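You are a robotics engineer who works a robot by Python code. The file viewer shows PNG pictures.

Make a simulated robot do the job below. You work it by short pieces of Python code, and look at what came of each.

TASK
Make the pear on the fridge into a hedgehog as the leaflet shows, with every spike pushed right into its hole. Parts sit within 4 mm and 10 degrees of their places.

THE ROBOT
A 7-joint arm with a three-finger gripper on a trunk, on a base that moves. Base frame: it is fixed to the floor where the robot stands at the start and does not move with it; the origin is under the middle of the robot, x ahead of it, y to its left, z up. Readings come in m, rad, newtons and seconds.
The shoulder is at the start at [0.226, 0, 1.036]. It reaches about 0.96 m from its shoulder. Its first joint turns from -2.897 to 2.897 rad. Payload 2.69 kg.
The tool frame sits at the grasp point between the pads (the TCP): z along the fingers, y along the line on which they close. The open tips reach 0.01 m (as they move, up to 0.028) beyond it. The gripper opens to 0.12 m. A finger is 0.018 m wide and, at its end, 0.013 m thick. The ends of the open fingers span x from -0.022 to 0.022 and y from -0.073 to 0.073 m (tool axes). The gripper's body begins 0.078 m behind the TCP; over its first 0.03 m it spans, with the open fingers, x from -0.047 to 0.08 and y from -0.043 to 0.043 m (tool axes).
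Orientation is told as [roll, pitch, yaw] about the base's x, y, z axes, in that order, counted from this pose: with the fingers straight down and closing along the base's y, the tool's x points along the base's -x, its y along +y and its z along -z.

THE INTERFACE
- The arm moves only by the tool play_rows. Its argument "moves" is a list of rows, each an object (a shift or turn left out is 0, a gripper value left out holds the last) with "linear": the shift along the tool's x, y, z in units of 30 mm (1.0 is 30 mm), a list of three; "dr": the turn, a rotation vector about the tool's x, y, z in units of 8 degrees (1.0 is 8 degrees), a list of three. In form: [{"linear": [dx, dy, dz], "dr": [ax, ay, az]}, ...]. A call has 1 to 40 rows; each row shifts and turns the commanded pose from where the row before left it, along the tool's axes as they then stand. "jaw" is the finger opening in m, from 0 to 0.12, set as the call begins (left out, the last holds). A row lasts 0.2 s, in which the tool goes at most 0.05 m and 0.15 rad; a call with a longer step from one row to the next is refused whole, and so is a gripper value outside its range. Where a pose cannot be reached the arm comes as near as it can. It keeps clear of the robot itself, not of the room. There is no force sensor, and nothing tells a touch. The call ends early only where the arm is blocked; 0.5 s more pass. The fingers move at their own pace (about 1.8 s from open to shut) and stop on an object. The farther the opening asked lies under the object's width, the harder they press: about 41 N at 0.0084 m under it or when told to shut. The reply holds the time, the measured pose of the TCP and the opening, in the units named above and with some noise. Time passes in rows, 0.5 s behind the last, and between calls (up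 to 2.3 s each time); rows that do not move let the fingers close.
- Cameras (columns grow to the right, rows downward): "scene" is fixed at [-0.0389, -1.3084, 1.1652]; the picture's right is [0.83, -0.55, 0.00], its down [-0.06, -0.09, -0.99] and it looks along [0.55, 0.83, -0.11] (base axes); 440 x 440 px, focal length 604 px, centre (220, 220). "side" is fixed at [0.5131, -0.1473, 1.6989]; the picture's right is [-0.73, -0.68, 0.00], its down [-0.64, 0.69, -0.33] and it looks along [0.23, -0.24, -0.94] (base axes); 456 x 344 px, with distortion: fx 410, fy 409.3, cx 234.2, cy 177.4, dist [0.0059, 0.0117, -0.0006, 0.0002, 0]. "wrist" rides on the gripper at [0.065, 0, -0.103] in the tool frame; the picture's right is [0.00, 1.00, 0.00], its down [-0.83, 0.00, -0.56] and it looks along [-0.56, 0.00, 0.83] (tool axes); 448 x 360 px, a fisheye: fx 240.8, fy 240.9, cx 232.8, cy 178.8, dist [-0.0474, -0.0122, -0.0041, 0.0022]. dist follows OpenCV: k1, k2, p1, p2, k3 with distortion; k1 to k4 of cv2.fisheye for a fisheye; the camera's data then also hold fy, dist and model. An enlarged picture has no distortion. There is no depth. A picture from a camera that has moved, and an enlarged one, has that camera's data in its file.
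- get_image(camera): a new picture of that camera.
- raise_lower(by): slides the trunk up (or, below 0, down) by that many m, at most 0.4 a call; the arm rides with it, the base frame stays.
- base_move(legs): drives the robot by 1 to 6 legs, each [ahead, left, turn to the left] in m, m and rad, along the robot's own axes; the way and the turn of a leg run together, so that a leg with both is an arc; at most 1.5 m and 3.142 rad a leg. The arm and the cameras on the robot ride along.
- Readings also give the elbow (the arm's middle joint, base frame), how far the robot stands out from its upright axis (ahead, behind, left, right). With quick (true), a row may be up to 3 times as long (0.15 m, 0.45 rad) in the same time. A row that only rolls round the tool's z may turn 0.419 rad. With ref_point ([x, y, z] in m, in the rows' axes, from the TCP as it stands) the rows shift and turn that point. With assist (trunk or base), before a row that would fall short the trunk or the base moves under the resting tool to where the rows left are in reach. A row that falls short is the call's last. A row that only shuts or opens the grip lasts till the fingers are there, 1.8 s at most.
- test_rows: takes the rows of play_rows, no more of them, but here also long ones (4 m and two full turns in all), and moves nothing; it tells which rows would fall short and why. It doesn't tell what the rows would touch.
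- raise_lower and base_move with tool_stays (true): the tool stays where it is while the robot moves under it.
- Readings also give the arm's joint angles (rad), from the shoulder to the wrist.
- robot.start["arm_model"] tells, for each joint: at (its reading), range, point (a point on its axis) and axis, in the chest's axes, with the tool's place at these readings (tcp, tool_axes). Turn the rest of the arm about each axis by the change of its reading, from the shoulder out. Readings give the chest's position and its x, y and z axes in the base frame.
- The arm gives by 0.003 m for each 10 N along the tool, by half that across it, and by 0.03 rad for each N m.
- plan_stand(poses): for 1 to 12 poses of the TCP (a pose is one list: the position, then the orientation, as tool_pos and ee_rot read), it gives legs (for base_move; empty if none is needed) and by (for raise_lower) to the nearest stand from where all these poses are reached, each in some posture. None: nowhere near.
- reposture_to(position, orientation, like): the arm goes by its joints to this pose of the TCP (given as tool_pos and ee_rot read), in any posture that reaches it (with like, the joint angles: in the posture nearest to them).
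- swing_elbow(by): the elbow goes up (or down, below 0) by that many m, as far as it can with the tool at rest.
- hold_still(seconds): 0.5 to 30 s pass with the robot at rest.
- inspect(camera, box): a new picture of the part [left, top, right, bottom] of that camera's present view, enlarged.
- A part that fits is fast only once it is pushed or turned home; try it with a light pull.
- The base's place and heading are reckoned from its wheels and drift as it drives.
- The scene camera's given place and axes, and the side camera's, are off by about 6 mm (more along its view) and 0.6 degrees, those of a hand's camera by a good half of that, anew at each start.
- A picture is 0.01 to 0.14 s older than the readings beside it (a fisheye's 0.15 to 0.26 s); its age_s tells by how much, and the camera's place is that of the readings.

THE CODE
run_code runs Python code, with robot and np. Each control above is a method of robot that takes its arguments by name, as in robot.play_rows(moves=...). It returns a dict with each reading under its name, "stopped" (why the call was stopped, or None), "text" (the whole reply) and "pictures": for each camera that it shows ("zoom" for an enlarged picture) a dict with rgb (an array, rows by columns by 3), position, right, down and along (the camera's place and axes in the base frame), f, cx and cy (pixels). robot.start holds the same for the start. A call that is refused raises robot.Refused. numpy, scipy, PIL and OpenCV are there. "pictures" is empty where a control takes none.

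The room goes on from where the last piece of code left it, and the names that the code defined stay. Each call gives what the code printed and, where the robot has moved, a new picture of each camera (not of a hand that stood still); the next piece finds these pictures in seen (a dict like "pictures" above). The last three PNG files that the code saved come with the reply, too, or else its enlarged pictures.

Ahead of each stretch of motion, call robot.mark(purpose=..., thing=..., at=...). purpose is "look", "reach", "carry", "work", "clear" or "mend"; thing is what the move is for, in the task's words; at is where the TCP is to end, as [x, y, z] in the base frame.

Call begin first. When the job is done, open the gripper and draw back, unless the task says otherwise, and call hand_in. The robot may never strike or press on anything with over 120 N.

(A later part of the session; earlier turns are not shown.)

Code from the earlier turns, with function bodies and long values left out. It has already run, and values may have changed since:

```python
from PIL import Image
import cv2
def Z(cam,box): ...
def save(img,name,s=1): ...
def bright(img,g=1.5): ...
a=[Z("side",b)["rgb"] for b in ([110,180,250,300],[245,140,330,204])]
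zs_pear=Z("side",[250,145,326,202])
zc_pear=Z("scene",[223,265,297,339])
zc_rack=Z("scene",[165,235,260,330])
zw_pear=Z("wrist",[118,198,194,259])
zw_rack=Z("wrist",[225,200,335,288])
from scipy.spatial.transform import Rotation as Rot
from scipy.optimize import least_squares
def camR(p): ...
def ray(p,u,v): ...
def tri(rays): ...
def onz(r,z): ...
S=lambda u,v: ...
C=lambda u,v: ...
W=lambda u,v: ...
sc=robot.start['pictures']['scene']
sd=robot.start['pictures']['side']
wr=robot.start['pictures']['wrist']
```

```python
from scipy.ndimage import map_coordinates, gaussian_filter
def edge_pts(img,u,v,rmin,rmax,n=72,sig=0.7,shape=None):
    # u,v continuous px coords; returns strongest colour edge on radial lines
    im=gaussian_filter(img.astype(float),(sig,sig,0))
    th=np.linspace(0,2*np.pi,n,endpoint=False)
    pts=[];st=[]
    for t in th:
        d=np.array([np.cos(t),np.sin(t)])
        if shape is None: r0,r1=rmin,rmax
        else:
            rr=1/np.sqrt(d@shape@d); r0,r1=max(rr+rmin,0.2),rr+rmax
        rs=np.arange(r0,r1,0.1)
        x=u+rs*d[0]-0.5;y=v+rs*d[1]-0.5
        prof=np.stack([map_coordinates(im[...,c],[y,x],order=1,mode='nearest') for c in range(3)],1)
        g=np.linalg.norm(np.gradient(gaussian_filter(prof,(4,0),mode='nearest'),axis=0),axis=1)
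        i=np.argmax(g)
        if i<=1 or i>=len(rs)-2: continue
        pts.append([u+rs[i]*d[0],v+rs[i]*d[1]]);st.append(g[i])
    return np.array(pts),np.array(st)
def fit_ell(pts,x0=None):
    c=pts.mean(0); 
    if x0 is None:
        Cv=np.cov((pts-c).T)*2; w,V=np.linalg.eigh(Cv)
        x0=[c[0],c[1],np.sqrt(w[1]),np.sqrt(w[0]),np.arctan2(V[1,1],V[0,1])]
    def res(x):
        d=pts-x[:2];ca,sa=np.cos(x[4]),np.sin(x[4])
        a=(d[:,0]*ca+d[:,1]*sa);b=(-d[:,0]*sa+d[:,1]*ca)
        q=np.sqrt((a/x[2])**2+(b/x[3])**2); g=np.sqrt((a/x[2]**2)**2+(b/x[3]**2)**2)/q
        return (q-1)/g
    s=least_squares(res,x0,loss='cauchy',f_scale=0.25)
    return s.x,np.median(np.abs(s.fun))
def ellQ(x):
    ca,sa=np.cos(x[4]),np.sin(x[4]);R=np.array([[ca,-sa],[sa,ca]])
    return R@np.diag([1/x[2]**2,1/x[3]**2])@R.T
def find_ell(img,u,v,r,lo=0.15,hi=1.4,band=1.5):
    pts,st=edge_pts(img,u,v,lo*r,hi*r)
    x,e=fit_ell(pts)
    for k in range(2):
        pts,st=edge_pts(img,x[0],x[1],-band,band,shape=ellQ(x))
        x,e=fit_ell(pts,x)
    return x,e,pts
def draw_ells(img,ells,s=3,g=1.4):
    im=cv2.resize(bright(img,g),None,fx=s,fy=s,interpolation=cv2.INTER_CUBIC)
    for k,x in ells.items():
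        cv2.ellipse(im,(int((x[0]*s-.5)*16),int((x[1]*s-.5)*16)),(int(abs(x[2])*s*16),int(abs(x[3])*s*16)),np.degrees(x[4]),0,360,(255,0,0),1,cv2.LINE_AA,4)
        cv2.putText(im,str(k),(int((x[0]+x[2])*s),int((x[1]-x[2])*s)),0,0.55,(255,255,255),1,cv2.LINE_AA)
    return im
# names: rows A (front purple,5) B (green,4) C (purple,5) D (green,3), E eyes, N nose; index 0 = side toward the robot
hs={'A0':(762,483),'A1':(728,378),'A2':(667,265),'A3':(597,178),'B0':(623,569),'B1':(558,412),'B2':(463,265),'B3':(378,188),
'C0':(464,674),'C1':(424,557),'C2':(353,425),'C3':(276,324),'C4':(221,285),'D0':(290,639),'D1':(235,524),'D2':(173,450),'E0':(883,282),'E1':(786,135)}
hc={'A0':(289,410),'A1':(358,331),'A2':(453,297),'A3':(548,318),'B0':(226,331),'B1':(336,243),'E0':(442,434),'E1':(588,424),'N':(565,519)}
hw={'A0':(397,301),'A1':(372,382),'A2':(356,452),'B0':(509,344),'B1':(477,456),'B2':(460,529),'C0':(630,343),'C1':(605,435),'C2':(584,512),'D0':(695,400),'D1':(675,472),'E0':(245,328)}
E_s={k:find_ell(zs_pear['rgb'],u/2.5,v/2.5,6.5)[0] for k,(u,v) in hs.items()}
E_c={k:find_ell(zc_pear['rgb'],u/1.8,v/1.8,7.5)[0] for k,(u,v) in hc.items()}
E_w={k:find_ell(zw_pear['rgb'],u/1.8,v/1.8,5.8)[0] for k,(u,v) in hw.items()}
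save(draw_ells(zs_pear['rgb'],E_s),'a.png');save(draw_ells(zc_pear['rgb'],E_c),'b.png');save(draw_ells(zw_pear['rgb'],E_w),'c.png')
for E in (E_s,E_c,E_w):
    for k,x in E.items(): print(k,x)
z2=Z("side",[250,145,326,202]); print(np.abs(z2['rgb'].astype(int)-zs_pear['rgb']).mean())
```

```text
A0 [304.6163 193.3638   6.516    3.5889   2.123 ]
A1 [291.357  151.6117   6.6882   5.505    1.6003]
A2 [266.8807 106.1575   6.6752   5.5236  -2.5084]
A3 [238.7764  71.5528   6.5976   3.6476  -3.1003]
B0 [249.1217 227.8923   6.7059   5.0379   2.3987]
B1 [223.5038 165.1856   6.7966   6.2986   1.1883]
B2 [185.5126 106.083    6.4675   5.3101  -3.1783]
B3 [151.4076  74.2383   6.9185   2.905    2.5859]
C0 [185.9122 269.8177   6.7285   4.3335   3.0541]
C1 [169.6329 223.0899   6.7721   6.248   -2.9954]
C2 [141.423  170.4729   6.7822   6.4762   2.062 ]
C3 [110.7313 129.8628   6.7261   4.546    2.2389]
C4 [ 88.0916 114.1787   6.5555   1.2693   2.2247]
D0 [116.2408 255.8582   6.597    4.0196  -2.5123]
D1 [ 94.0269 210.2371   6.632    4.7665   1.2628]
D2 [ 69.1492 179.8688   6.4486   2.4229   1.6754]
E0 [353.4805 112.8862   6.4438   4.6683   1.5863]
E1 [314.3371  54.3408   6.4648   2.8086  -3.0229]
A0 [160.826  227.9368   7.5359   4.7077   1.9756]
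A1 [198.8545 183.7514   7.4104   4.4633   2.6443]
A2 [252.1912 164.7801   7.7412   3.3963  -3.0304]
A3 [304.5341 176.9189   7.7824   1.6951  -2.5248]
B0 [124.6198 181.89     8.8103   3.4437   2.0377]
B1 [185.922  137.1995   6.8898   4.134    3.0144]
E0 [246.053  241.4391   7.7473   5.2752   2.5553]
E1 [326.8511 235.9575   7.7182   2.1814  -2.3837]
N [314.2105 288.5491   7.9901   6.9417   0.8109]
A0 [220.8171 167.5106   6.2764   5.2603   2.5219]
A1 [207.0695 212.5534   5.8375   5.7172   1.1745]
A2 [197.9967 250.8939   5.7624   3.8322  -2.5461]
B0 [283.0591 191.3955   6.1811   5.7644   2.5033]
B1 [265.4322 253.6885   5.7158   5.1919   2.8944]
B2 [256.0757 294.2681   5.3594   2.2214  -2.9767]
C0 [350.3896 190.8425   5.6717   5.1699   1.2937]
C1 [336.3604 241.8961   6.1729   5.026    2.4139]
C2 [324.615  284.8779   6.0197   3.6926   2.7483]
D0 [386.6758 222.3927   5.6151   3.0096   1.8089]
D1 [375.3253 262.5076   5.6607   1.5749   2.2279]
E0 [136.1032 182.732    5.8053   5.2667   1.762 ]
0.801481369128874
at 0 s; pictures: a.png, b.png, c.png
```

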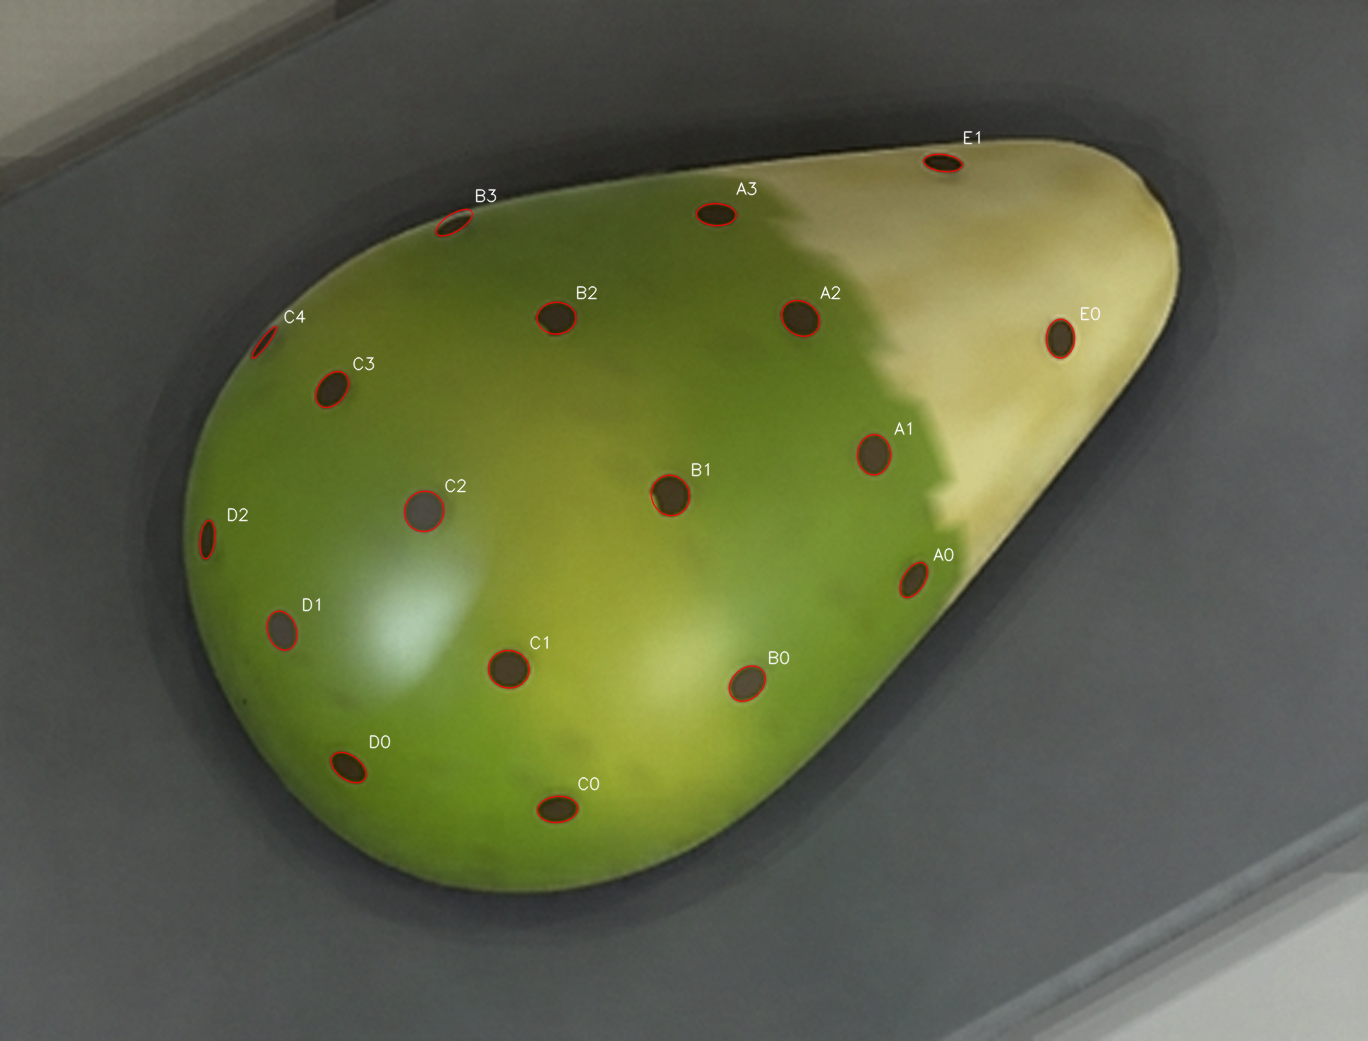

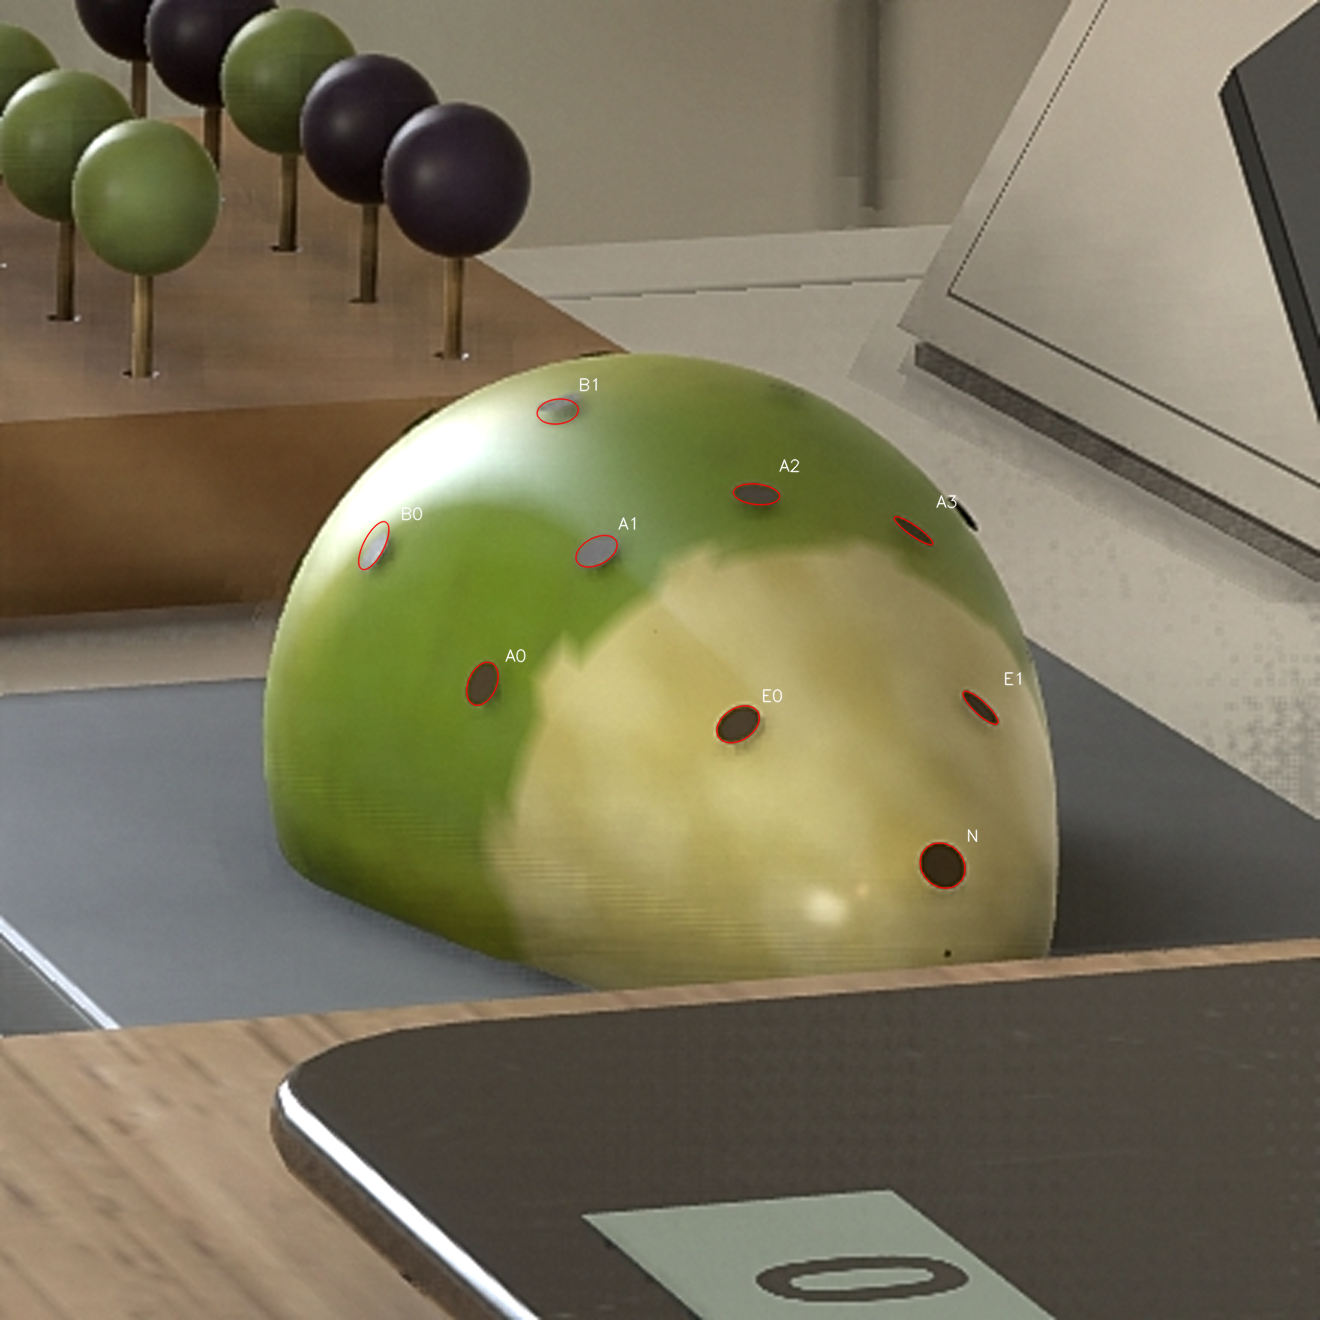

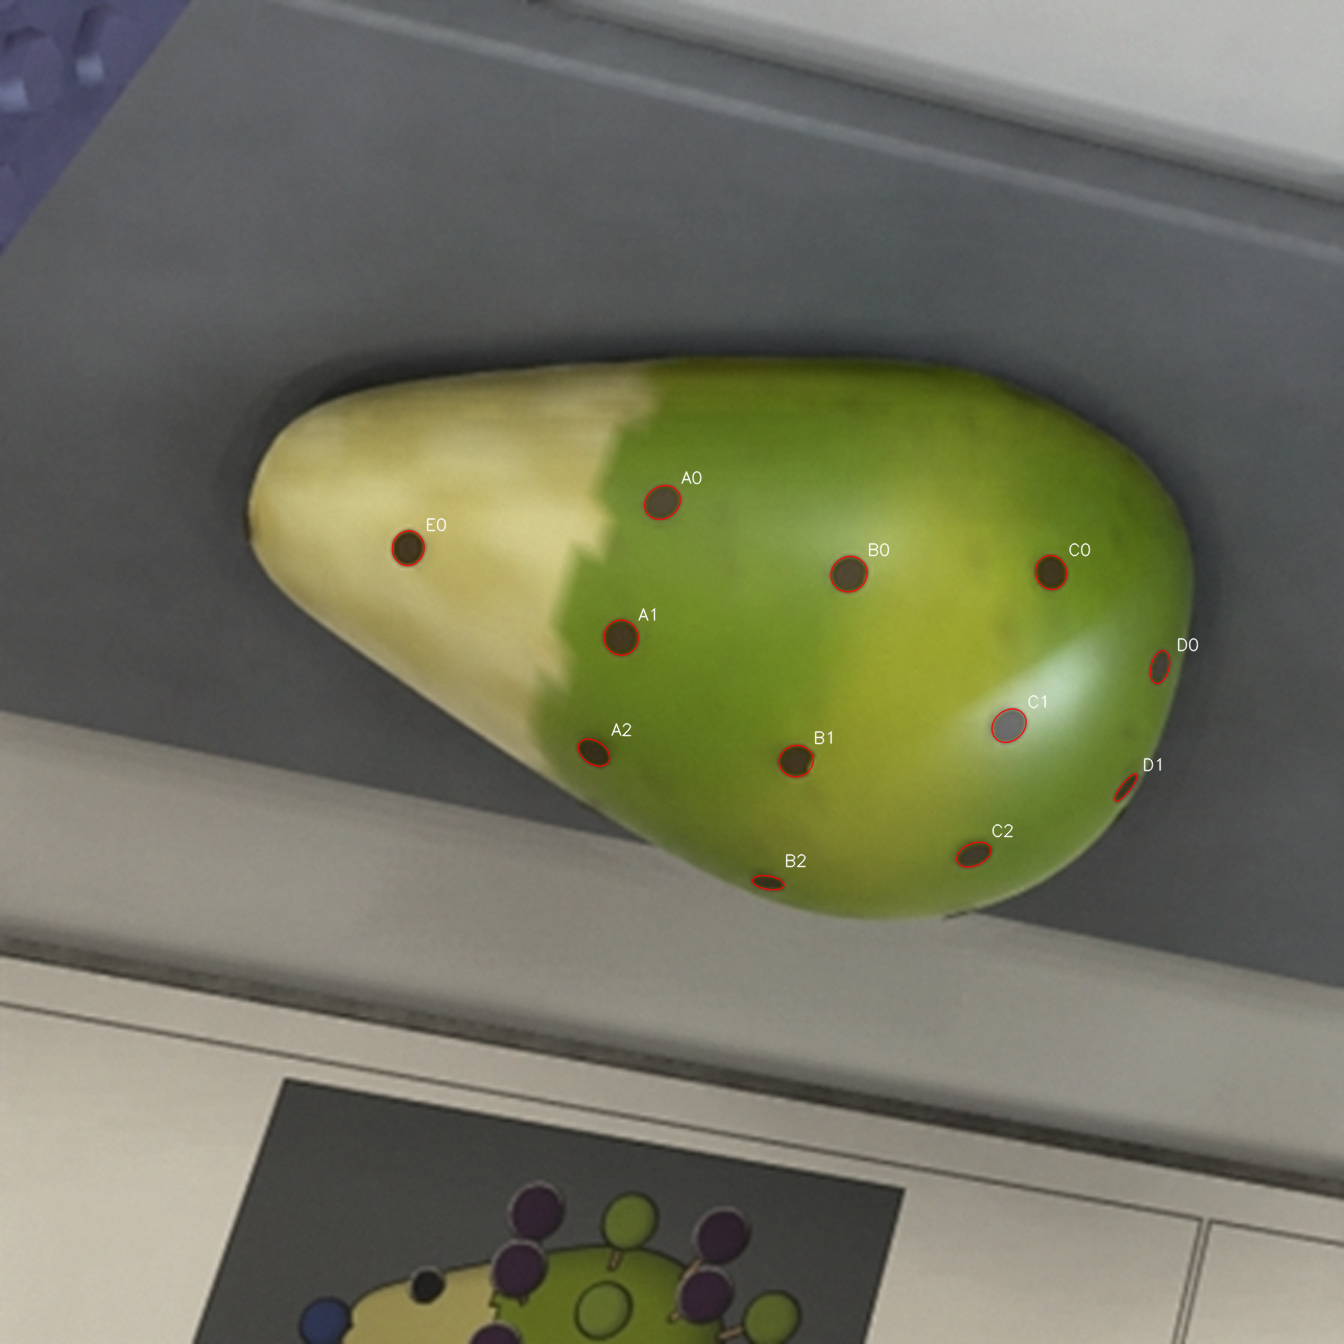

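```python
def proj(p,X):
    X=np.atleast_2d(X); Pc=(X-np.array(p['position']))@camR(p)
    if p.get('model')=='fisheye':
        r=np.hypot(Pc[:,0],Pc[:,1]); th=np.arctan2(r,Pc[:,2]);k=p['dist']
        td=th*(1+k[0]*th**2+k[1]*th**4+k[2]*th**6+k[3]*th**8)
        return np.c_[p['cx']+p['f']*td*Pc[:,0]/r,p['cy']+p['fy']*td*Pc[:,1]/r]
    x=Pc[:,0]/Pc[:,2];y=Pc[:,1]/Pc[:,2]
    if p.get('model')=='radial':
        k=p['dist'];r2=x*x+y*y;s=1+k[0]*r2+k[1]*r2*r2
        x,y=x*s+2*k[2]*x*y+k[3]*(r2+2*x*x),y*s+k[2]*(r2+2*y*y)+2*k[3]*x*y
        return np.c_[p['cx']+p['f']*x,p['cy']+p['fy']*y]
    return np.c_[p['cx']+p['f']*x,p['cy']+p['f']*y]
zs_rack=Z("side",[110,180,250,300])
gs=[[(686,391),(597,441),(513,498),(423,547),(334,598)],[(630,291),(543,340),(455,388),(365,437),(274,487)],[(577,194),(491,240),(403,288),(315,335),(224,384)],[(525,99),(439,144),(352,190),(265,236),(176,282)]]
gw=[[(1052,274),(1153,298),(1240,284),(1335,312),(1424,328)],[(1005,357),(1102,380),(1196,401),(1288,421),(1377,441)],[(963,434),(1056,455),(1147,474),(1235,492),(1322,511)],[(923,504),(1012,522),(1100,540),(1186,557),(1270,575)]]
col=["PPKBK","PGPPG","GGGPG","PPGPP"]
Rad={'P':1,'G':1,'K':0.62,'B':0.87}
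G_s={};G_w={}
for r in range(4):
    for c in range(5):
        k=f"g{r}{c}";f=Rad[col[r][c]]
        G_s[k]=find_ell(zs_rack['rgb'],gs[r][c][0]/2,gs[r][c][1]/2,12.8*f,0.75,1.25)[0]
        G_w[k]=find_ell(zw_rack['rgb'],gw[r][c][0]/1.8-448,gw[r][c][1]/1.8,15.2*f,0.72,1.25)[0]
gc={'g00':(1046,358),'g10':(1196,350),'g20':(1343,342),'g30':(1489,334)}
G_c={k:find_ell(zc_rack['rgb'],u/1.8-440,v/1.8,19.6,0.82,1.2)[0] for k,(u,v) in gc.items()}
save(draw_ells(zs_rack['rgb'],G_s),'a.png');save(draw_ells(zc_rack['rgb'],G_c),'b.png');save(draw_ells(zw_rack['rgb'],G_w),'c.png')
for E in (G_s,G_c,G_w):
    for k,x in E.items(): print(k,x)
```

```text
g00 [342.6423 196.1408  12.82    12.5535   1.3071]
g01 [298.6946 220.7554  13.0628  12.8863   2.0001]
g02 [256.5068 249.5519   7.8583   7.7305   1.7098]
g03 [211.8959 273.6481  11.7137  11.0187   2.3894]
g04 [167.1462 299.4609   8.2509   7.9234   2.0973]
g10 [314.9851 146.0916  12.7174  12.2498   1.4589]
g11 [271.631  170.2048  13.6936  13.0841   2.7496]
g12 [227.3182 194.3041  13.0036  12.5977   1.7225]
g13 [182.5733 218.7842  13.2619  12.7828   1.9116]
g14 [137.3428 243.8685  14.2901  13.3609   2.774 ]
g20 [288.3937  97.6712  13.184   12.4897   2.9629]
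g21 [245.3867 120.1886  13.5011  13.1961   2.7803]
g22 [201.5752 143.7665  13.6274  13.3506   2.6682]
g23 [157.3378 167.7062  12.7687  12.5508   1.9463]
g24 [112.3436 192.3232  14.04    13.091    2.7684]
g30 [262.1791  49.9723  12.3214  12.0747   1.5071]
g31 [219.5509  72.3316  12.4177  12.101    2.1766]
g32 [176.3402  95.5202  13.5479  12.4646   2.9475]
g33 [132.694  118.2925  12.714   12.5046   2.5155]
g34 [ 88.3746 141.572   13.0223  12.5887   2.8899]
g00 [141.1564 199.0253  20.6194  19.6581   1.3499]
g10 [224.3443 194.5349  20.3978  19.4518   1.4068]
g20 [306.2818 190.1383  20.3033  19.1231   1.4585]
g30 [387.0332 185.7311  19.9815  19.13     1.3986]
g00 [137.0328 153.124   16.9166  15.6676   1.0413]
g01 [192.8296 166.229   17.0484  15.6488   0.9637]
g02 [241.6873 158.3475   9.8646   9.124    0.9865]
g03 [294.047  173.8514  13.9817  12.8279   1.0013]
g04 [343.45   182.8587  10.1625   8.832    0.8327]
g10 [111.1404 199.0752  16.2123  14.9309   1.1694]
g11 [164.9196 211.4825  16.6438  15.5999   1.4051]
g12 [217.2112 223.074   16.4079  14.5816   0.9008]
g13 [268.0915 234.5163  16.4636  14.4548   0.9164]
g14 [317.5626 245.6983  16.7409  14.5316   0.9482]
g20 [ 87.0654 241.675   16.4903  15.2075   1.4941]
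g21 [138.6199 252.8472  16.3055  15.134    1.4472]
g22 [189.4488 263.4357  16.3693  14.502    1.2854]
g23 [238.5197 273.8851  15.8405  13.8905   1.0272]
g24 [286.8736 284.4244  16.3267  14.004    0.9554]
g30 [ 65.1905 280.5626  15.5527  14.0639   1.455 ]
g31 [114.9186 290.7413  15.5175  13.8446   1.3215]
g32 [163.8503 300.7172  15.6334  13.9607   1.2431]
g33 [211.3429 310.4743  15.559   13.5401   1.1413]
g34 [258.0278 319.9805  15.6253  13.4327   1.0473]
at 0 s; pictures: a.png, b.png, c.png
```

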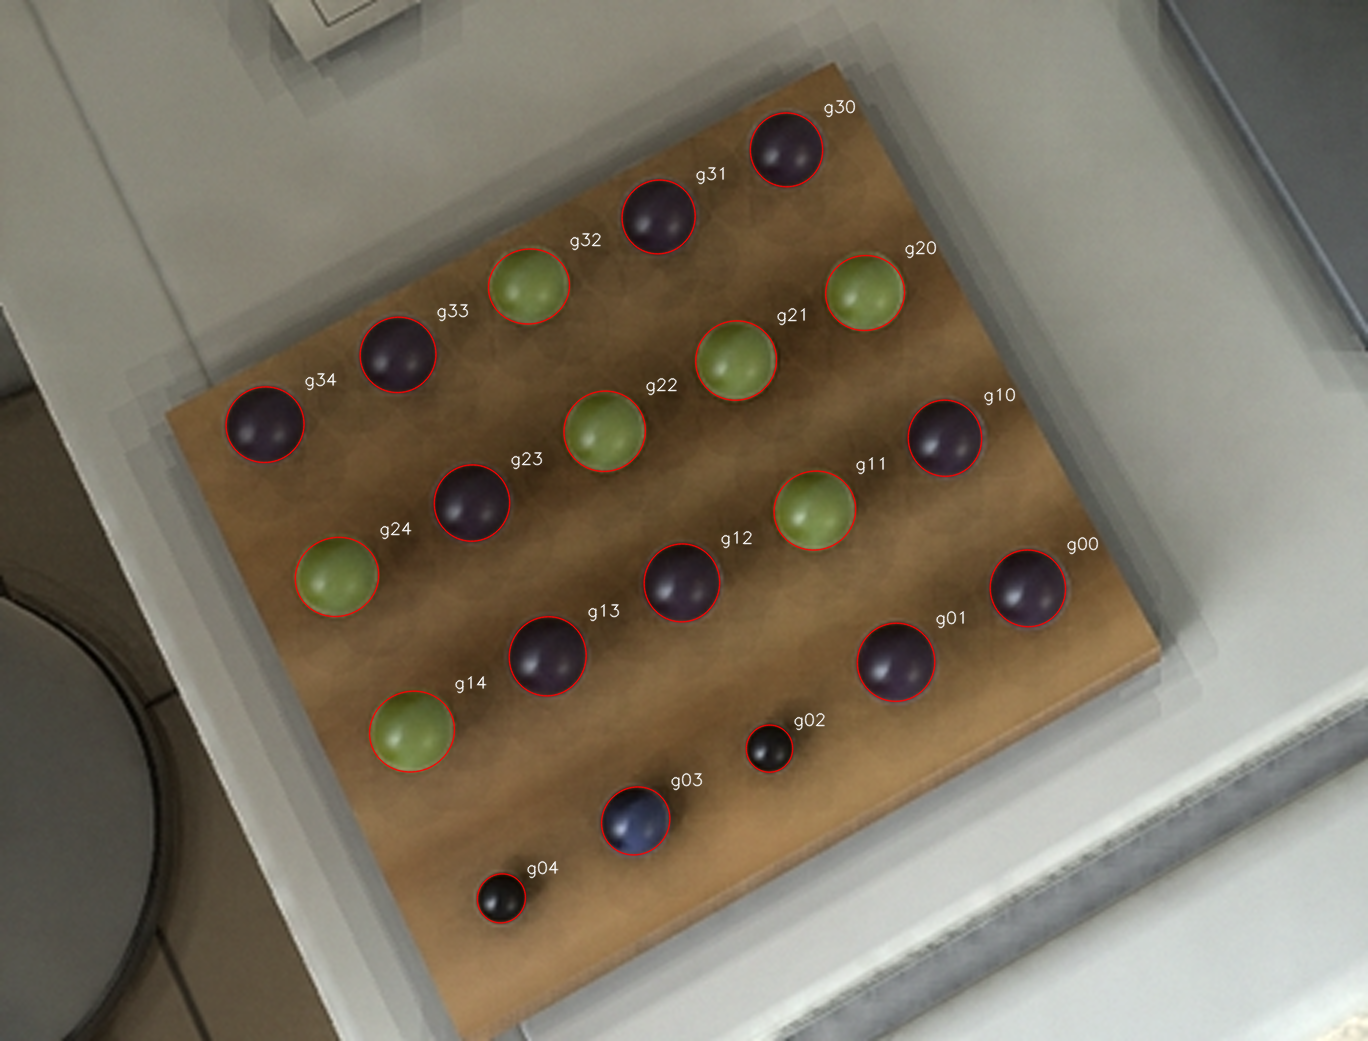

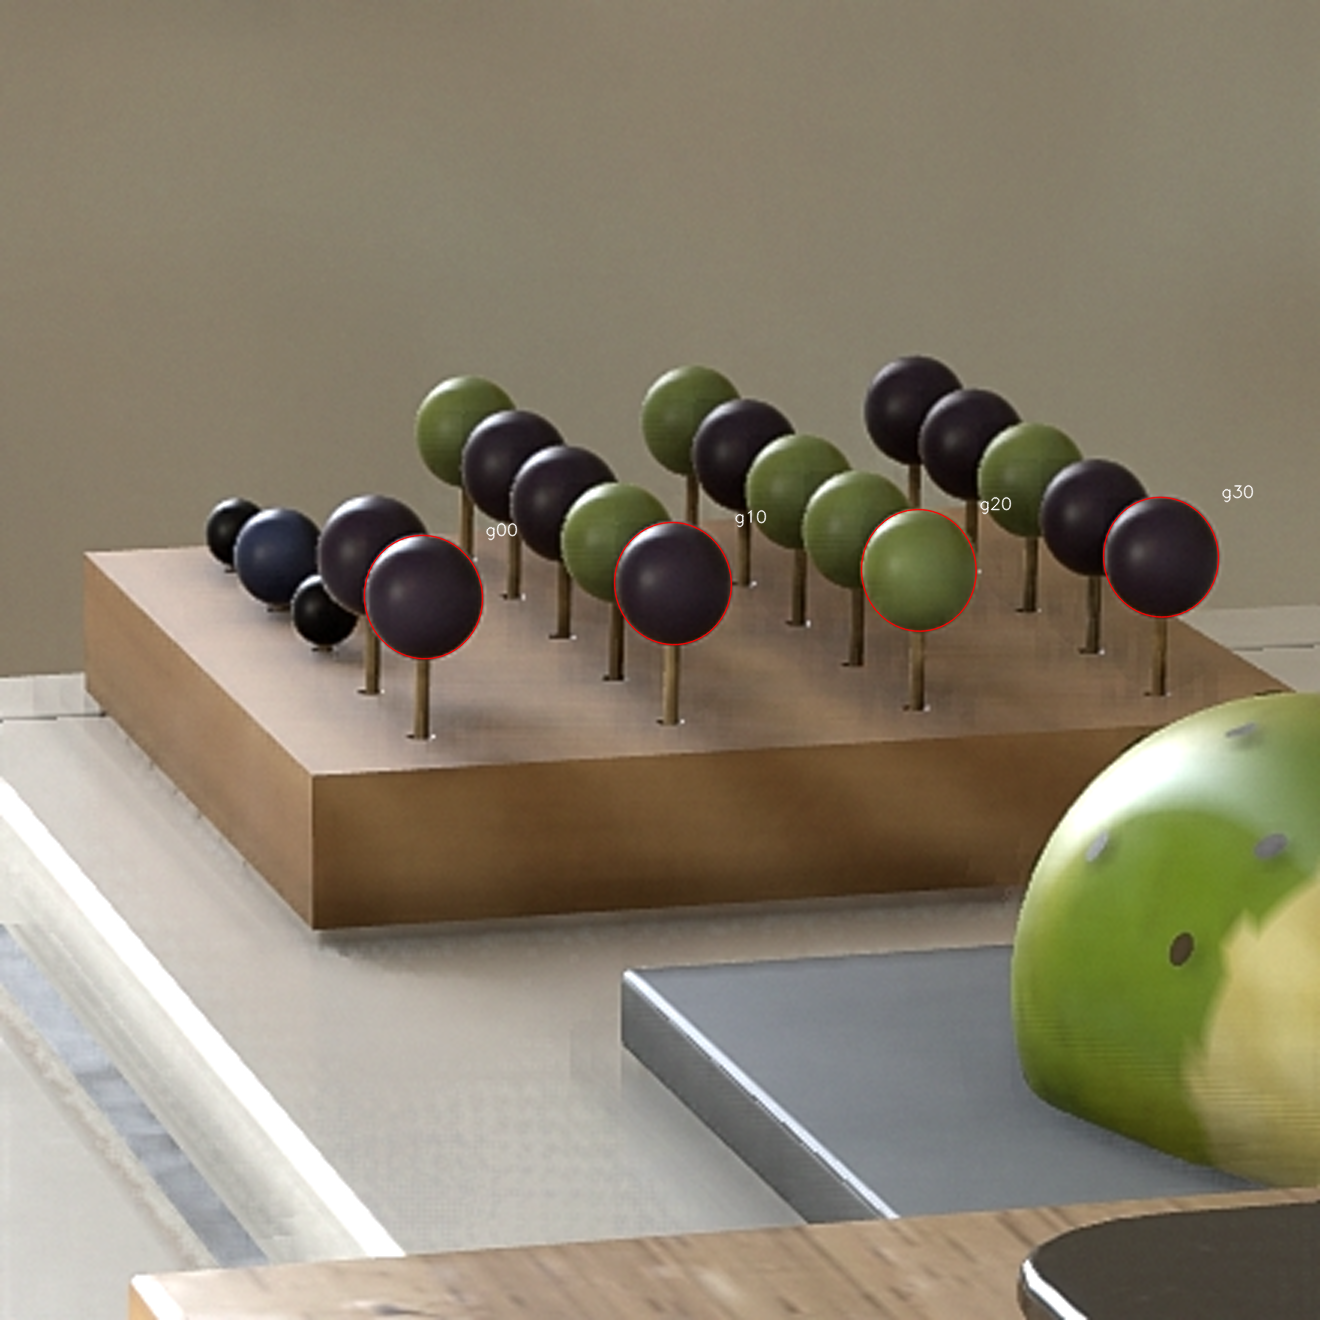

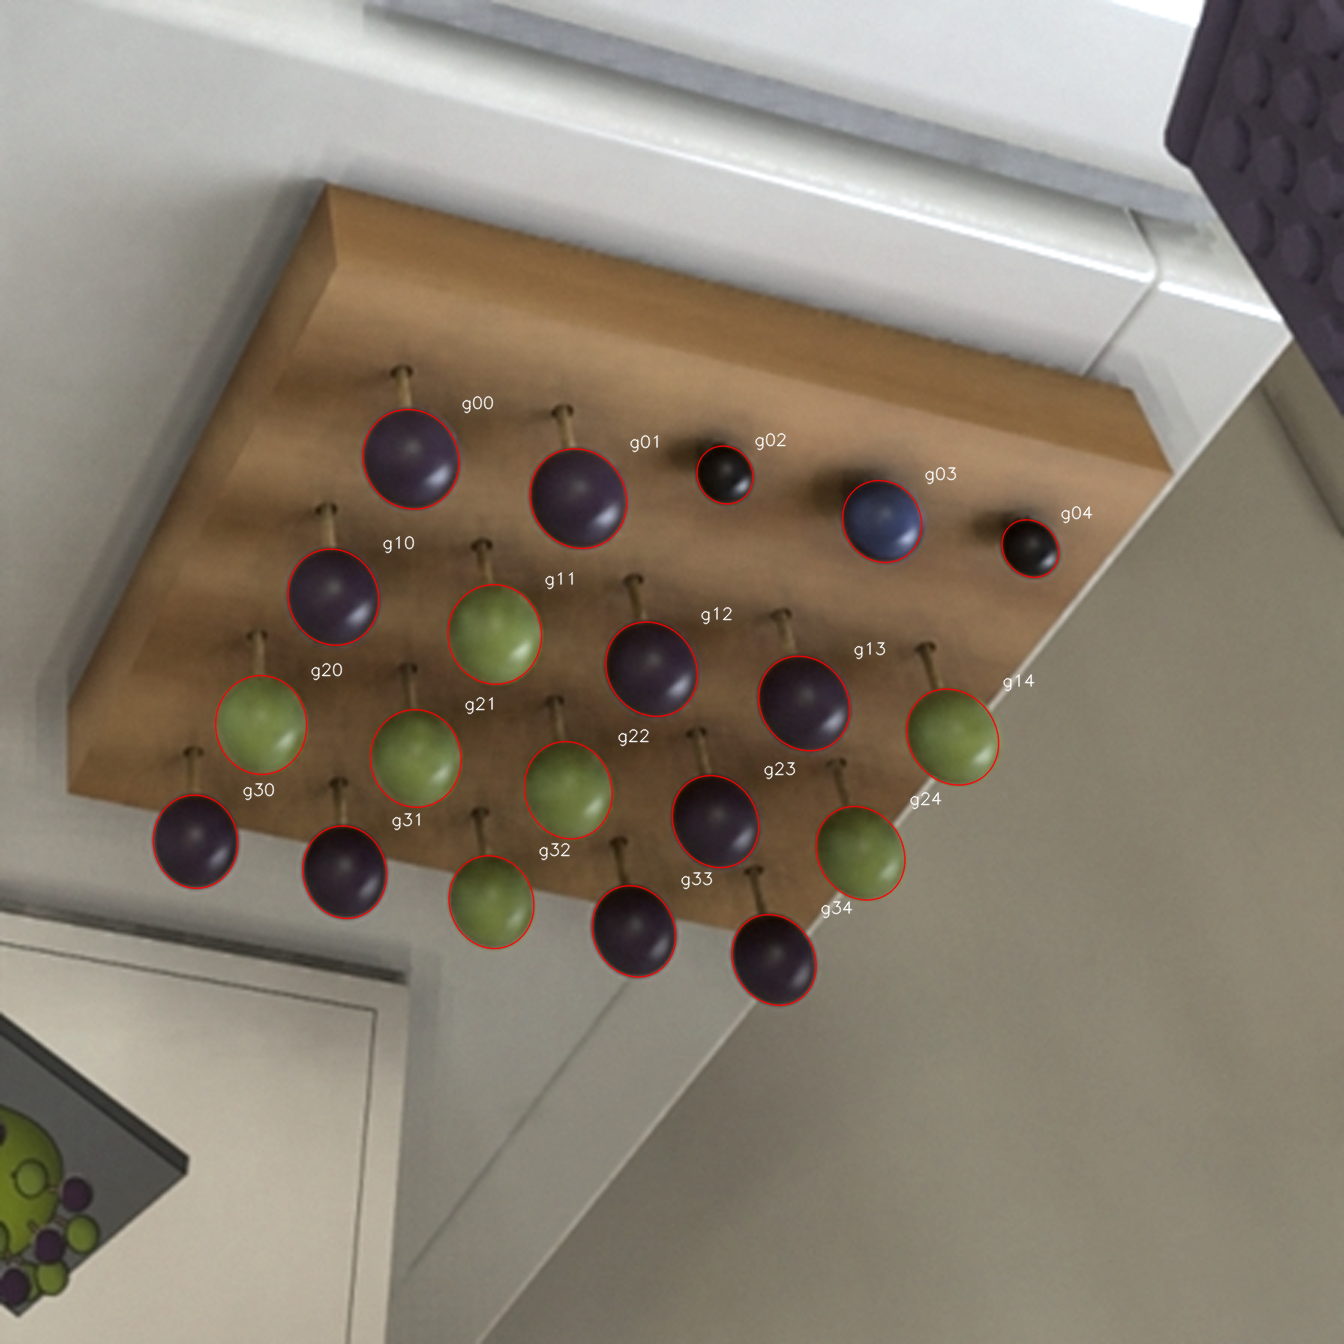

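```python
for i in range(3):
    r=robot.get_image(camera='wrist'); print(r['text'],{k:v for k,v in r.items() if k not in('pictures','text')}); print({a:b for a,b in r['pictures']['wrist'].items() if a in('position','right','down','along','age_s')})
r=robot.test_rows(moves=[{"linear":[0,0,1]}]); print(r)
def corr(p,x):
    q=dict(p); R=camR(p)@Rot.from_rotvec(x[3:6]).as_matrix()
    q['position']=np.array(p['position'])+camR(p)@x[:3]; q['right'],q['down'],q['along']=R.T
    return q
obs=[]  # (cam, pic, name, uv, sigma)
bad={('s','B3'),('s','C4'),('c','B0'),('c','B1')}
for cam,pic,E in (('s',zs_pear,E_s),('c',zc_pear,E_c),('w',zw_pear,E_w),('s',zs_rack,G_s),('c',zc_rack,G_c),('w',zw_rack,G_w)):
    for k,x in E.items():
        obs.append((cam,pic,k,x[:2],1.0 if (cam,k) in bad else 0.25))
names=sorted({o[2] for o in obs if sum(1 for q in obs if q[2]==o[2])>=2})
X0={k:tri([ray(o[1],*o[3]) for o in obs if o[2]==k])[0] for k in names}
big=[f"g{r}{c}" for r in range(4) for c in range(5) if col[r][c] in 'PG']
ci={'s':0,'c':6,'w':12}
def res(v):
    X={k:v[18+3*i:21+3*i] for i,k in enumerate(names)}
    out=[]
    for cam,pic,k,uv,s in obs:
        if k in X: out+=list((proj(corr(pic,v[ci[cam]:ci[cam]+6]),X[k])[0]-uv)/s)
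    for cam,sp,sr in (('s',.005,.007),('c',.005,.007),('w',.003,.004)):
        x=v[ci[cam]:ci[cam]+6]; out+=list(x[:3]/np.array([sp,sp,1.5*sp]))+list(x[3:]/sr)
    z=np.array([X[k][2] for k in big]); out+=list((z-z.mean())/0.0002)
    return np.array(out)
v0=np.r_[np.zeros(18),np.concatenate([X0[k] for k in names])]
s=least_squares(res,v0,x_scale=0.001,loss='soft_l1')
print(s.x[:18].reshape(3,6),np.sqrt(np.mean(s.fun**2)))
CC={c:s.x[i:i+6] for c,i in ci.items()}
P={k:s.x[18+3*i:21+3*i] for i,k in enumerate(names)}
for k in names: print(k,P[k])
```

```text
taken {'stopped': None, 'taken': ''}
{'position': array([ 0.2872, -0.2877,  1.235 ]), 'right': array([-0.0041,  1.    ,  0.0001]), 'down': array([0.8315, 0.0033, 0.5555]), 'along': array([ 0.5555,  0.0023, -0.8316]), 'age_s': 0.245}
taken {'stopped': None, 'taken': ''}
{'position': array([ 0.2872, -0.2877,  1.235 ]), 'right': array([-0.0041,  1.    ,  0.0001]), 'down': array([0.8315, 0.0033, 0.5555]), 'along': array([ 0.5555,  0.0023, -0.8316]), 'age_s': 0.245}
taken {'stopped': None, 'taken': ''}
{'position': array([ 0.2872, -0.2877,  1.235 ]), 'right': array([-0.0041,  1.    ,  0.0001]), 'down': array([0.8315, 0.0033, 0.5555]), 'along': array([ 0.5555,  0.0023, -0.8316]), 'age_s': 0.245}
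{'stopped': None, 'text': 'every row is in reach', 'every row is in reach': '', 'pictures': {}}
[[-0.0001  0.0009 -0.0093  0.0023 -0.0021  0.0064]
 [ 0.0038  0.0003  0.0053  0.0042  0.0044 -0.0014]
 [-0.0004 -0.0011 -0.      0.0065  0.003   0.0022]] 0.42007487635371604
A0 [ 0.6062 -0.4489  0.9008]
A1 [ 0.6177 -0.4527  0.9137]
A2 [ 0.634  -0.458   0.9186]
A3 [ 0.6502 -0.4633  0.9138]
B0 [ 0.6112 -0.4233  0.9089]
B1 [ 0.6303 -0.4296  0.9233]
B2 [ 0.6538 -0.4374  0.9232]
C0 [ 0.6184 -0.3995  0.9013]
C1 [ 0.6313 -0.4037  0.9164]
C2 [ 0.6498 -0.4098  0.9219]
D0 [ 0.6399 -0.3882  0.8978]
D1 [ 0.6552 -0.3932  0.9056]
E0 [ 0.6124 -0.4829  0.9029]
E1 [ 0.6367 -0.4908  0.9029]
g00 [ 0.6278 -0.2256  0.9069]
g01 [ 0.6383 -0.1935  0.9068]
g02 [ 0.6484 -0.1611  0.8912]
g03 [ 0.6589 -0.1293  0.8936]
g04 [ 0.6694 -0.097   0.8911]
g10 [ 0.6654 -0.2378  0.9068]
g11 [ 0.6758 -0.2057  0.907 ]
g12 [ 0.6863 -0.1736  0.9069]
g13 [ 0.6968 -0.1416  0.9068]
g14 [ 0.7071 -0.1096  0.9068]
g20 [ 0.703  -0.2501  0.9069]
g21 [ 0.7136 -0.2183  0.9069]
g22 [ 0.724  -0.186   0.9069]
g23 [ 0.7344 -0.1541  0.9068]
g24 [ 0.7448 -0.1219  0.9069]
g30 [ 0.7407 -0.2624  0.9069]
g31 [ 0.7512 -0.2304  0.9069]
g32 [ 0.7615 -0.1983  0.9069]
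g33 [ 0.772  -0.1664  0.9069]
g34 [ 0.7825 -0.1344  0.9069]
at 0 s; pictures: scene, wrist, side
```

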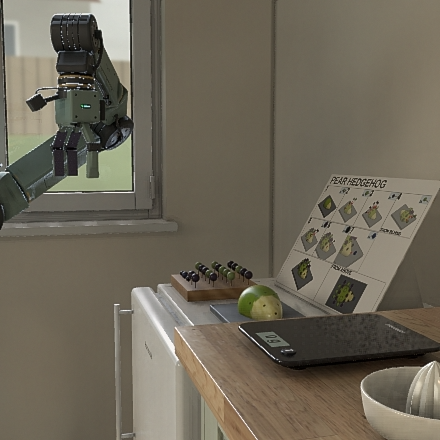

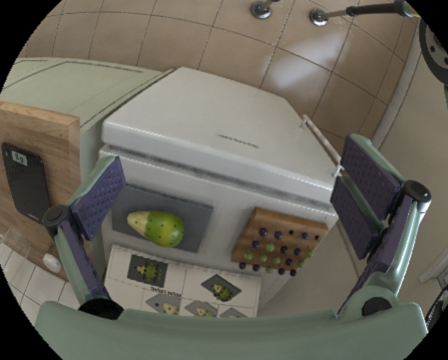

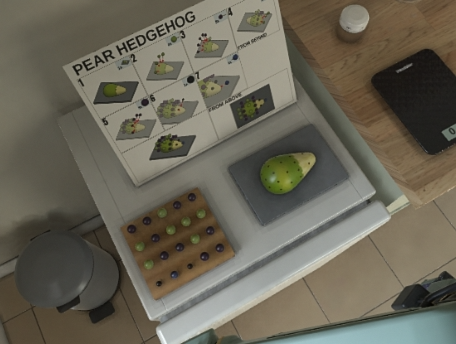

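```python
HN=['A0','A1','A2','A3','A4','B0','B1','B2','B3','C0','C1','C2','C3','C4','D0','D1','D2','E0','E1','N']
mir={'A3':'A1','A4':'A0','B2':'B1','B3':'B0','C3':'C1','C4':'C0','D2':'D0','E1':'E0'}
mid=['A2','C2','D1','N']
base=[h for h in HN if h not in mir]
def pear_frame(yaw):
    u=np.array([np.cos(yaw),np.sin(yaw),0]);w=np.array([-np.sin(yaw),np.cos(yaw),0])
    return np.array([u,w,[0,0,1]]).T
def pear_model(v):
    # v: ox,oy,yaw, then per base hole u,w,z,nu,nw
    F=pear_frame(v[2]);o=np.array([v[0],v[1],0]);L={}
    for i,h in enumerate(base):
        a=v[3+5*i:8+5*i].copy()
        if h in mid: a[1]=0;a[4]=0
        n=np.array([a[3],a[4],1.]);n/=np.linalg.norm(n)
        L[h]=(a[:3],n)
    m=np.array([1,-1,1.])
    for h,b in mir.items(): L[h]=(L[b][0]*m,L[b][1]*m)
    return {h:(o+F@L[h][0],F@L[h][1]) for h in HN},L
def disc_ell(pic,X,n,r):
    a=np.cross(n,[1,0,0.]);a/=np.linalg.norm(a);b=np.cross(n,a)
    q=proj(pic,np.array([X,X+r*a,X-r*a,X+r*b,X-r*b]))
    J=np.c_[(q[1]-q[2])/2,(q[3]-q[4])/2]
    U,S_,_=np.linalg.svd(J); return q[0],U@np.diag(S_)@U.T
def ellM(x):
    ca,sa=np.cos(x[4]),np.sin(x[4]);R=np.array([[ca,-sa],[sa,ca]]);return R@np.diag(np.abs(x[2:4]))@R.T
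yaw0=np.arctan2(*(P['A2']-P['D1'])[[1,0]]);F=pear_frame(yaw0);o=np.r_[P['C2'][:2],0]
v0=[o[0],o[1],yaw0]
for h in base:
    X=P[h] if h in P else np.array([0.618,-0.508,0.89])
    l=F.T@(X-o);cen=np.array([min(l[0],0.01) if h[0] in 'CD' else l[0]-0.01,0,0.88]);n=l-cen
    v0+=[*l,n[0]/n[2],n[1]/n[2]]
v0=np.array(v0+[0.0021,0,0,0])
hob=[('s',zs_pear,k,x) for k,x in E_s.items()]+[('c',zc_pear,k,x) for k,x in E_c.items()]+[('w',zw_pear,k,x) for k,x in E_w.items()]
def res2(v,ret=False):
    Hh,L=pear_model(v[:-4]);out=[];D=[]
    for cam,pic,k,x in hob:
        c,M=disc_ell(corr(pic,CC[cam]),*Hh[k],v[-4]);M=M+np.eye(2)*v[-3+'scw'.index(cam)]
        sg=2 if ((cam,k) in bad) else 0.2
        d=M-ellM(x);e=np.r_[(c-x[:2]),d[0,0],d[1,1],d[0,1]*1.4];out+=list(e/sg);D.append((cam,k,e))
    out+=[v[3+5*base.index('C2')]*1e4]+[v[3+5*base.index(h)+j]*10 for h in mid for j in (1,4)]
    return D if ret else np.array(out)
s2=least_squares(res2,v0,x_scale='jac',loss='soft_l1')
H,L=pear_model(s2.x[:-4]);print(s2.x[:3],np.degrees(s2.x[2]),s2.x[-4:],np.sqrt(np.mean(s2.fun**2)))
for h in HN:
    n=L[h][1];print(h,H[h][0],H[h][1],L[h][0]*1000,n,'tilt %.1f roll %.1f pitch %.1f'%(np.degrees(np.arccos(n[2])),np.degrees(np.arctan2(n[1],n[2])),np.degrees(np.arcsin(n[0]))))
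for d in res2(s2.x,True): print(d[0],d[1],np.round(d[2],2))
```

```text
[ 0.6498 -0.4098 -1.8871] -108.12038481508704 [0.0023 0.0718 0.1212 0.0215] 0.44891331481430485
A0 [ 0.6062 -0.4489  0.9008] [-0.8888  0.0256  0.4577] [ 50.7539 -29.2227 900.7992] [ 0.2521 -0.8526  0.4577] tilt 62.8 roll -61.8 pitch 14.6
A1 [ 0.6177 -0.4527  0.9137] [-0.5512 -0.0644  0.8319] [ 50.7506 -17.1039 913.7329] [ 0.2326 -0.5038  0.8319] tilt 33.7 roll -31.2 pitch 13.5
A2 [ 0.634  -0.458   0.9186] [-0.0756 -0.2311  0.97  ] [ 50.7865   0.     918.5533] [0.2432 0.     0.97  ] tilt 14.1 roll 0.0 pitch 14.1
A3 [ 0.6503 -0.4633  0.9137] [ 0.4065 -0.3778  0.8319] [ 50.7506  17.1039 913.7329] [0.2326 0.5038 0.8319] tilt 33.7 roll 31.2 pitch 13.5
A4 [ 0.6618 -0.4671  0.9008] [ 0.732  -0.5048  0.4577] [ 50.7539  29.2227 900.7992] [0.2521 0.8526 0.4577] tilt 62.8 roll 61.8 pitch 14.6
B0 [ 0.6112 -0.4233  0.9088] [-0.7413  0.289   0.6058] [ 24.8273 -32.4508 908.8433] [-0.0441 -0.7944  0.6058] tilt 52.7 roll -52.7 pitch -2.5
B1 [ 0.6303 -0.4296  0.9233] [-0.2903  0.0831  0.9533] [ 24.9603 -12.3687 923.2921] [ 0.0113 -0.3018  0.9533] tilt 17.6 roll -17.6 pitch 0.6
B2 [ 0.6538 -0.4373  0.9233] [ 0.2833 -0.1046  0.9533] [ 24.9603  12.3687 923.2921] [0.0113 0.3018 0.9533] tilt 17.6 roll 17.6 pitch 0.6
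B3 [ 0.6729 -0.4435  0.9088] [ 0.7687 -0.2052  0.6058] [ 24.8273  32.4508 908.8433] [-0.0441  0.7944  0.6058] tilt 52.7 roll 52.7 pitch -2.5
C0 [ 0.6184 -0.3995  0.9013] [-0.6334  0.6685  0.3898] [  0.0092 -33.0252 901.3302] [-0.4383 -0.8099  0.3898] tilt 67.1 roll -64.3 pitch -26.0
C1 [ 0.6313 -0.4037  0.9164] [-0.3173  0.5681  0.7593] [ -0.0101 -19.4886 916.3758] [-0.4413 -0.4783  0.7593] tilt 40.6 roll -32.2 pitch -26.2
C2 [ 0.6498 -0.4098  0.9219] [0.1267 0.3872 0.9132] [  0.       0.     921.9477] [-0.4075  0.      0.9132] tilt 24.0 roll 0.0 pitch -24.0
C3 [ 0.6683 -0.4158  0.9164] [0.5918 0.2706 0.7593] [ -0.0101  19.4886 916.3758] [-0.4413  0.4783  0.7593] tilt 40.6 roll 32.2 pitch -26.2
C4 [ 0.6812 -0.4201  0.9013] [0.9061 0.1647 0.3898] [  0.0092  33.0252 901.3302] [-0.4383  0.8099  0.3898] tilt 67.1 roll 64.3 pitch -26.0
D0 [ 0.64   -0.3882  0.8977] [-0.1627  0.9283  0.3345] [-17.4342 -16.0552 897.7403] [-0.8316 -0.4433  0.3345] tilt 70.5 roll -53.0 pitch -56.3
D1 [ 0.6552 -0.3932  0.9055] [0.2638 0.8061 0.5298] [-17.4301   0.     905.5489] [-0.8481  0.      0.5298] tilt 58.0 roll 0.0 pitch -58.0
D2 [ 0.6705 -0.3982  0.8977] [0.68   0.6525 0.3345] [-17.4342  16.0552 897.7403] [-0.8316  0.4433  0.3345] tilt 70.5 roll 53.0 pitch -56.3
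E0 [ 0.6124 -0.4829  0.9029] [-0.6361 -0.1453  0.7578] [ 81.1056 -12.7738 902.8821] [ 0.3359 -0.5594  0.7578] tilt 40.7 roll -36.4 pitch 19.6
E1 [ 0.6367 -0.4908  0.9029] [ 0.4272 -0.4932  0.7578] [ 81.1056  12.7738 902.8821] [0.3359 0.5594 0.7578] tilt 40.7 roll 36.4 pitch 19.6
N [ 0.6173 -0.5089  0.8937] [-0.2573 -0.7862  0.5618] [104.3425   0.     893.6603] [0.8273 0.     0.5618] tilt 55.8 roll 0.0 pitch 55.8
s A0 [-0.   -0.17 -0.03  0.06 -0.04]
s A1 [-0.05  0.04 -0.03 -0.07  0.  ]
s A2 [-0.03  0.03  0.01 -0.1  -0.  ]
s A3 [ 0.01  0.05  0.    0.03 -0.05]
s B0 [ 0.03  0.01 -0.02 -0.01  0.02]
s B1 [ 0.07 -0.03  0.13 -0.04 -0.13]
s B2 [ 0.01  0.07  0.22  0.01 -0.11]
s B3 [-0.4   0.96 -0.01 -0.99  0.24]
s C0 [ 0.   -0.01 -0.07  0.01 -0.06]
s C1 [ 0.    0.05 -0.03  0.03 -0.01]
s C2 [-0.01  0.07 -0.06 -0.07  0.01]
s C3 [ 0.01  0.02  0.01 -0.1   0.05]
s C4 [-0.25 -0.13  0.24  0.01  0.23]
s D0 [-0.04 -0.03  0.05 -0.04 -0.01]
s D1 [ 0.01 -0.03 -0.17 -0.04  0.06]
s D2 [-0.11  0.    0.1   0.07  0.01]
s E0 [ 0.04 -0.02  0.05  0.05 -0.07]
s E1 [ 0.04  0.02  0.07  0.02 -0.12]
c A0 [-0.1   0.03 -0.02  0.02 -0.09]
c A1 [ 0.06 -0.06  0.09 -0.06 -0.14]
c A2 [ 0.01  0.03 -0.2  -0.01 -0.01]
c A3 [ 0.12  0.04 -0.17  0.02 -0.18]
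c B0 [-0.19  1.73 -0.32 -1.93 -0.18]
c B1 [ 0.47 -3.03  0.13 -1.38 -1.42]
c E0 [-0.04  0.02  0.02  0.02  0.05]
c E1 [-0.02 -0.03  0.09  0.11 -0.04]
c N [-0.    0.    0.08 -0.02 -0.06]
w A0 [ 0.04 -0.   -0.06 -0.09  0.03]
w A1 [-0.01  0.01 -0.06 -0.01 -0.01]
w A2 [-0.04  0.06  0.02 -0.13  0.12]
w B0 [ 0.01  0.03  0.03 -0.02  0.04]
w B1 [-0.08 -0.07  0.29 -0.06  0.31]
w B2 [0.16 0.07 0.36 0.   0.42]
w C0 [ 0.01 -0.   -0.12  0.06 -0.02]
w C1 [-0.03  0.02 -0.14 -0.01 -0.01]
w C2 [-0.05  0.02  0.02 -0.39 -0.01]
w D0 [-0.14 -0.03 -0.08  0.09  0.04]
w D1 [ 0.03 -0.01  0.25  0.08  0.01]
w E0 [ 0.04 -0.02  0.05  0.04 -0.03]
at 0 s; pictures: none, as the robot has not moved
```

```python
sdc=corr(sd,CC['s']);scc=corr(sc,CC['c']);wrc=corr(wr,CC['w'])
S3=lambda u,v:ray(sdc,u/3,v/3)
C3=lambda u,v:ray(scc,u/2.5,v/2.5)
W3=lambda u,v:ray(wrc,u/3,v/3)
print('leaf BL',tri([S3(412,556),C3(686,705),W3(782,830)]))
print('leaf TL',tri([S3(188,199),C3(830,436)]))
print('leaf BR',tri([S3(890,302),W3(338,735)]))
print('board NL',tri([S3(787,673),C3(526,763),W3(638,622)]))
print('board FL',tri([S3(687,497),W3(593,757)]))
print('rack NR top',tri([ray(corr(zs_rack,CC['s']),1158/3,645/3),ray(corr(zc_rack,CC['c']),313/3,774/3),ray(corr(zw_rack,CC['w']),337/3,261/3)]))
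print('rack NR bot',tri([ray(corr(zs_rack,CC['s']),1161/3,657/3),ray(corr(zc_rack,CC['c']),315/3,929/3),ray(corr(zw_rack,CC['w']),328/3,183/3)]))
print('rack FR top',tri([ray(corr(zs_rack,CC['s']),834/3,63/3),ray(corr(zw_rack,CC['w']),68/3,792/3)]))
print('rack NL top',tri([ray(corr(zc_rack,CC['c']),84/3,552/3),ray(corr(zw_rack,CC['w']),1174/3,471/3)]))
print('hole g00',tri([ray(corr(zc_rack,CC['c']),421/3,737/3),ray(corr(zw_rack,CC['w']),401/3,372/3)]))
print('counter corner',tri([S3(1250,625),C3(437,818),W3(238,352)]))
z=Z("side",[222,80,298,137]);zl_top=z
z2=Z("side",[140,122,204,170]);zl_per=z2
z3=Z("scene",[318,265,378,325])
z4=Z("wrist",[120,245,180,295])
save(bright(z['rgb']),'a.png',3);save(bright(z2['rgb']),'b.png',3);save(bright(np.hstack([z3['rgb'],z4['rgb'][:440]])),'c.png',1.8)
```

```text
leaf BL (array([ 0.8572, -0.2073,  0.8665]), [np.float64(1.0286269951868074), np.float64(2.0213099086170843), np.float64(2.7970896290806584)])
leaf TL (array([ 0.9993, -0.2473,  1.1219]), [np.float64(0.496884912977108), np.float64(0.4968849129772041)])
leaf BR (array([ 0.7373, -0.6012,  0.8676]), [np.float64(0.6074200764726893), np.float64(0.6074200764724236)])
board NL (array([ 0.5997, -0.3254,  0.8697]), [np.float64(2.039335498898038), np.float64(2.859390564290951), np.float64(4.244300371552739)])
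board FL (array([ 0.7429, -0.3726,  0.8665]), [np.float64(2.556586793158176), np.float64(2.5565867931581034)])
rack NR top (array([ 0.5999, -0.2389,  0.8847]), [np.float64(0.3371102967930671), np.float64(0.5518482475654632), np.float64(0.7337158816082031)])
rack NR bot (array([ 0.6   , -0.2392,  0.8615]), [np.float64(0.47844303038697833), np.float64(0.1321842390438652), np.float64(0.5632064533094818)])
rack FR top (array([ 0.754 , -0.2892,  0.8847]), [np.float64(0.0014861093688665328), np.float64(0.0014861093689026185)])
rack NL top (array([ 0.6549, -0.0696,  0.8848]), [np.float64(0.5526195354966679), np.float64(0.5526195354966258)])
hole g00 (array([ 0.6273, -0.2252,  0.8849]), [np.float64(0.2019713887991228), np.float64(0.2019713887993015)])
counter corner (array([ 0.3886, -0.5477,  0.9099]), [np.float64(3.6323092596619126), np.float64(7.291285057607329), np.float64(10.502412287348795)])
at 0 s; pictures: a.png, b.png, c.png
```

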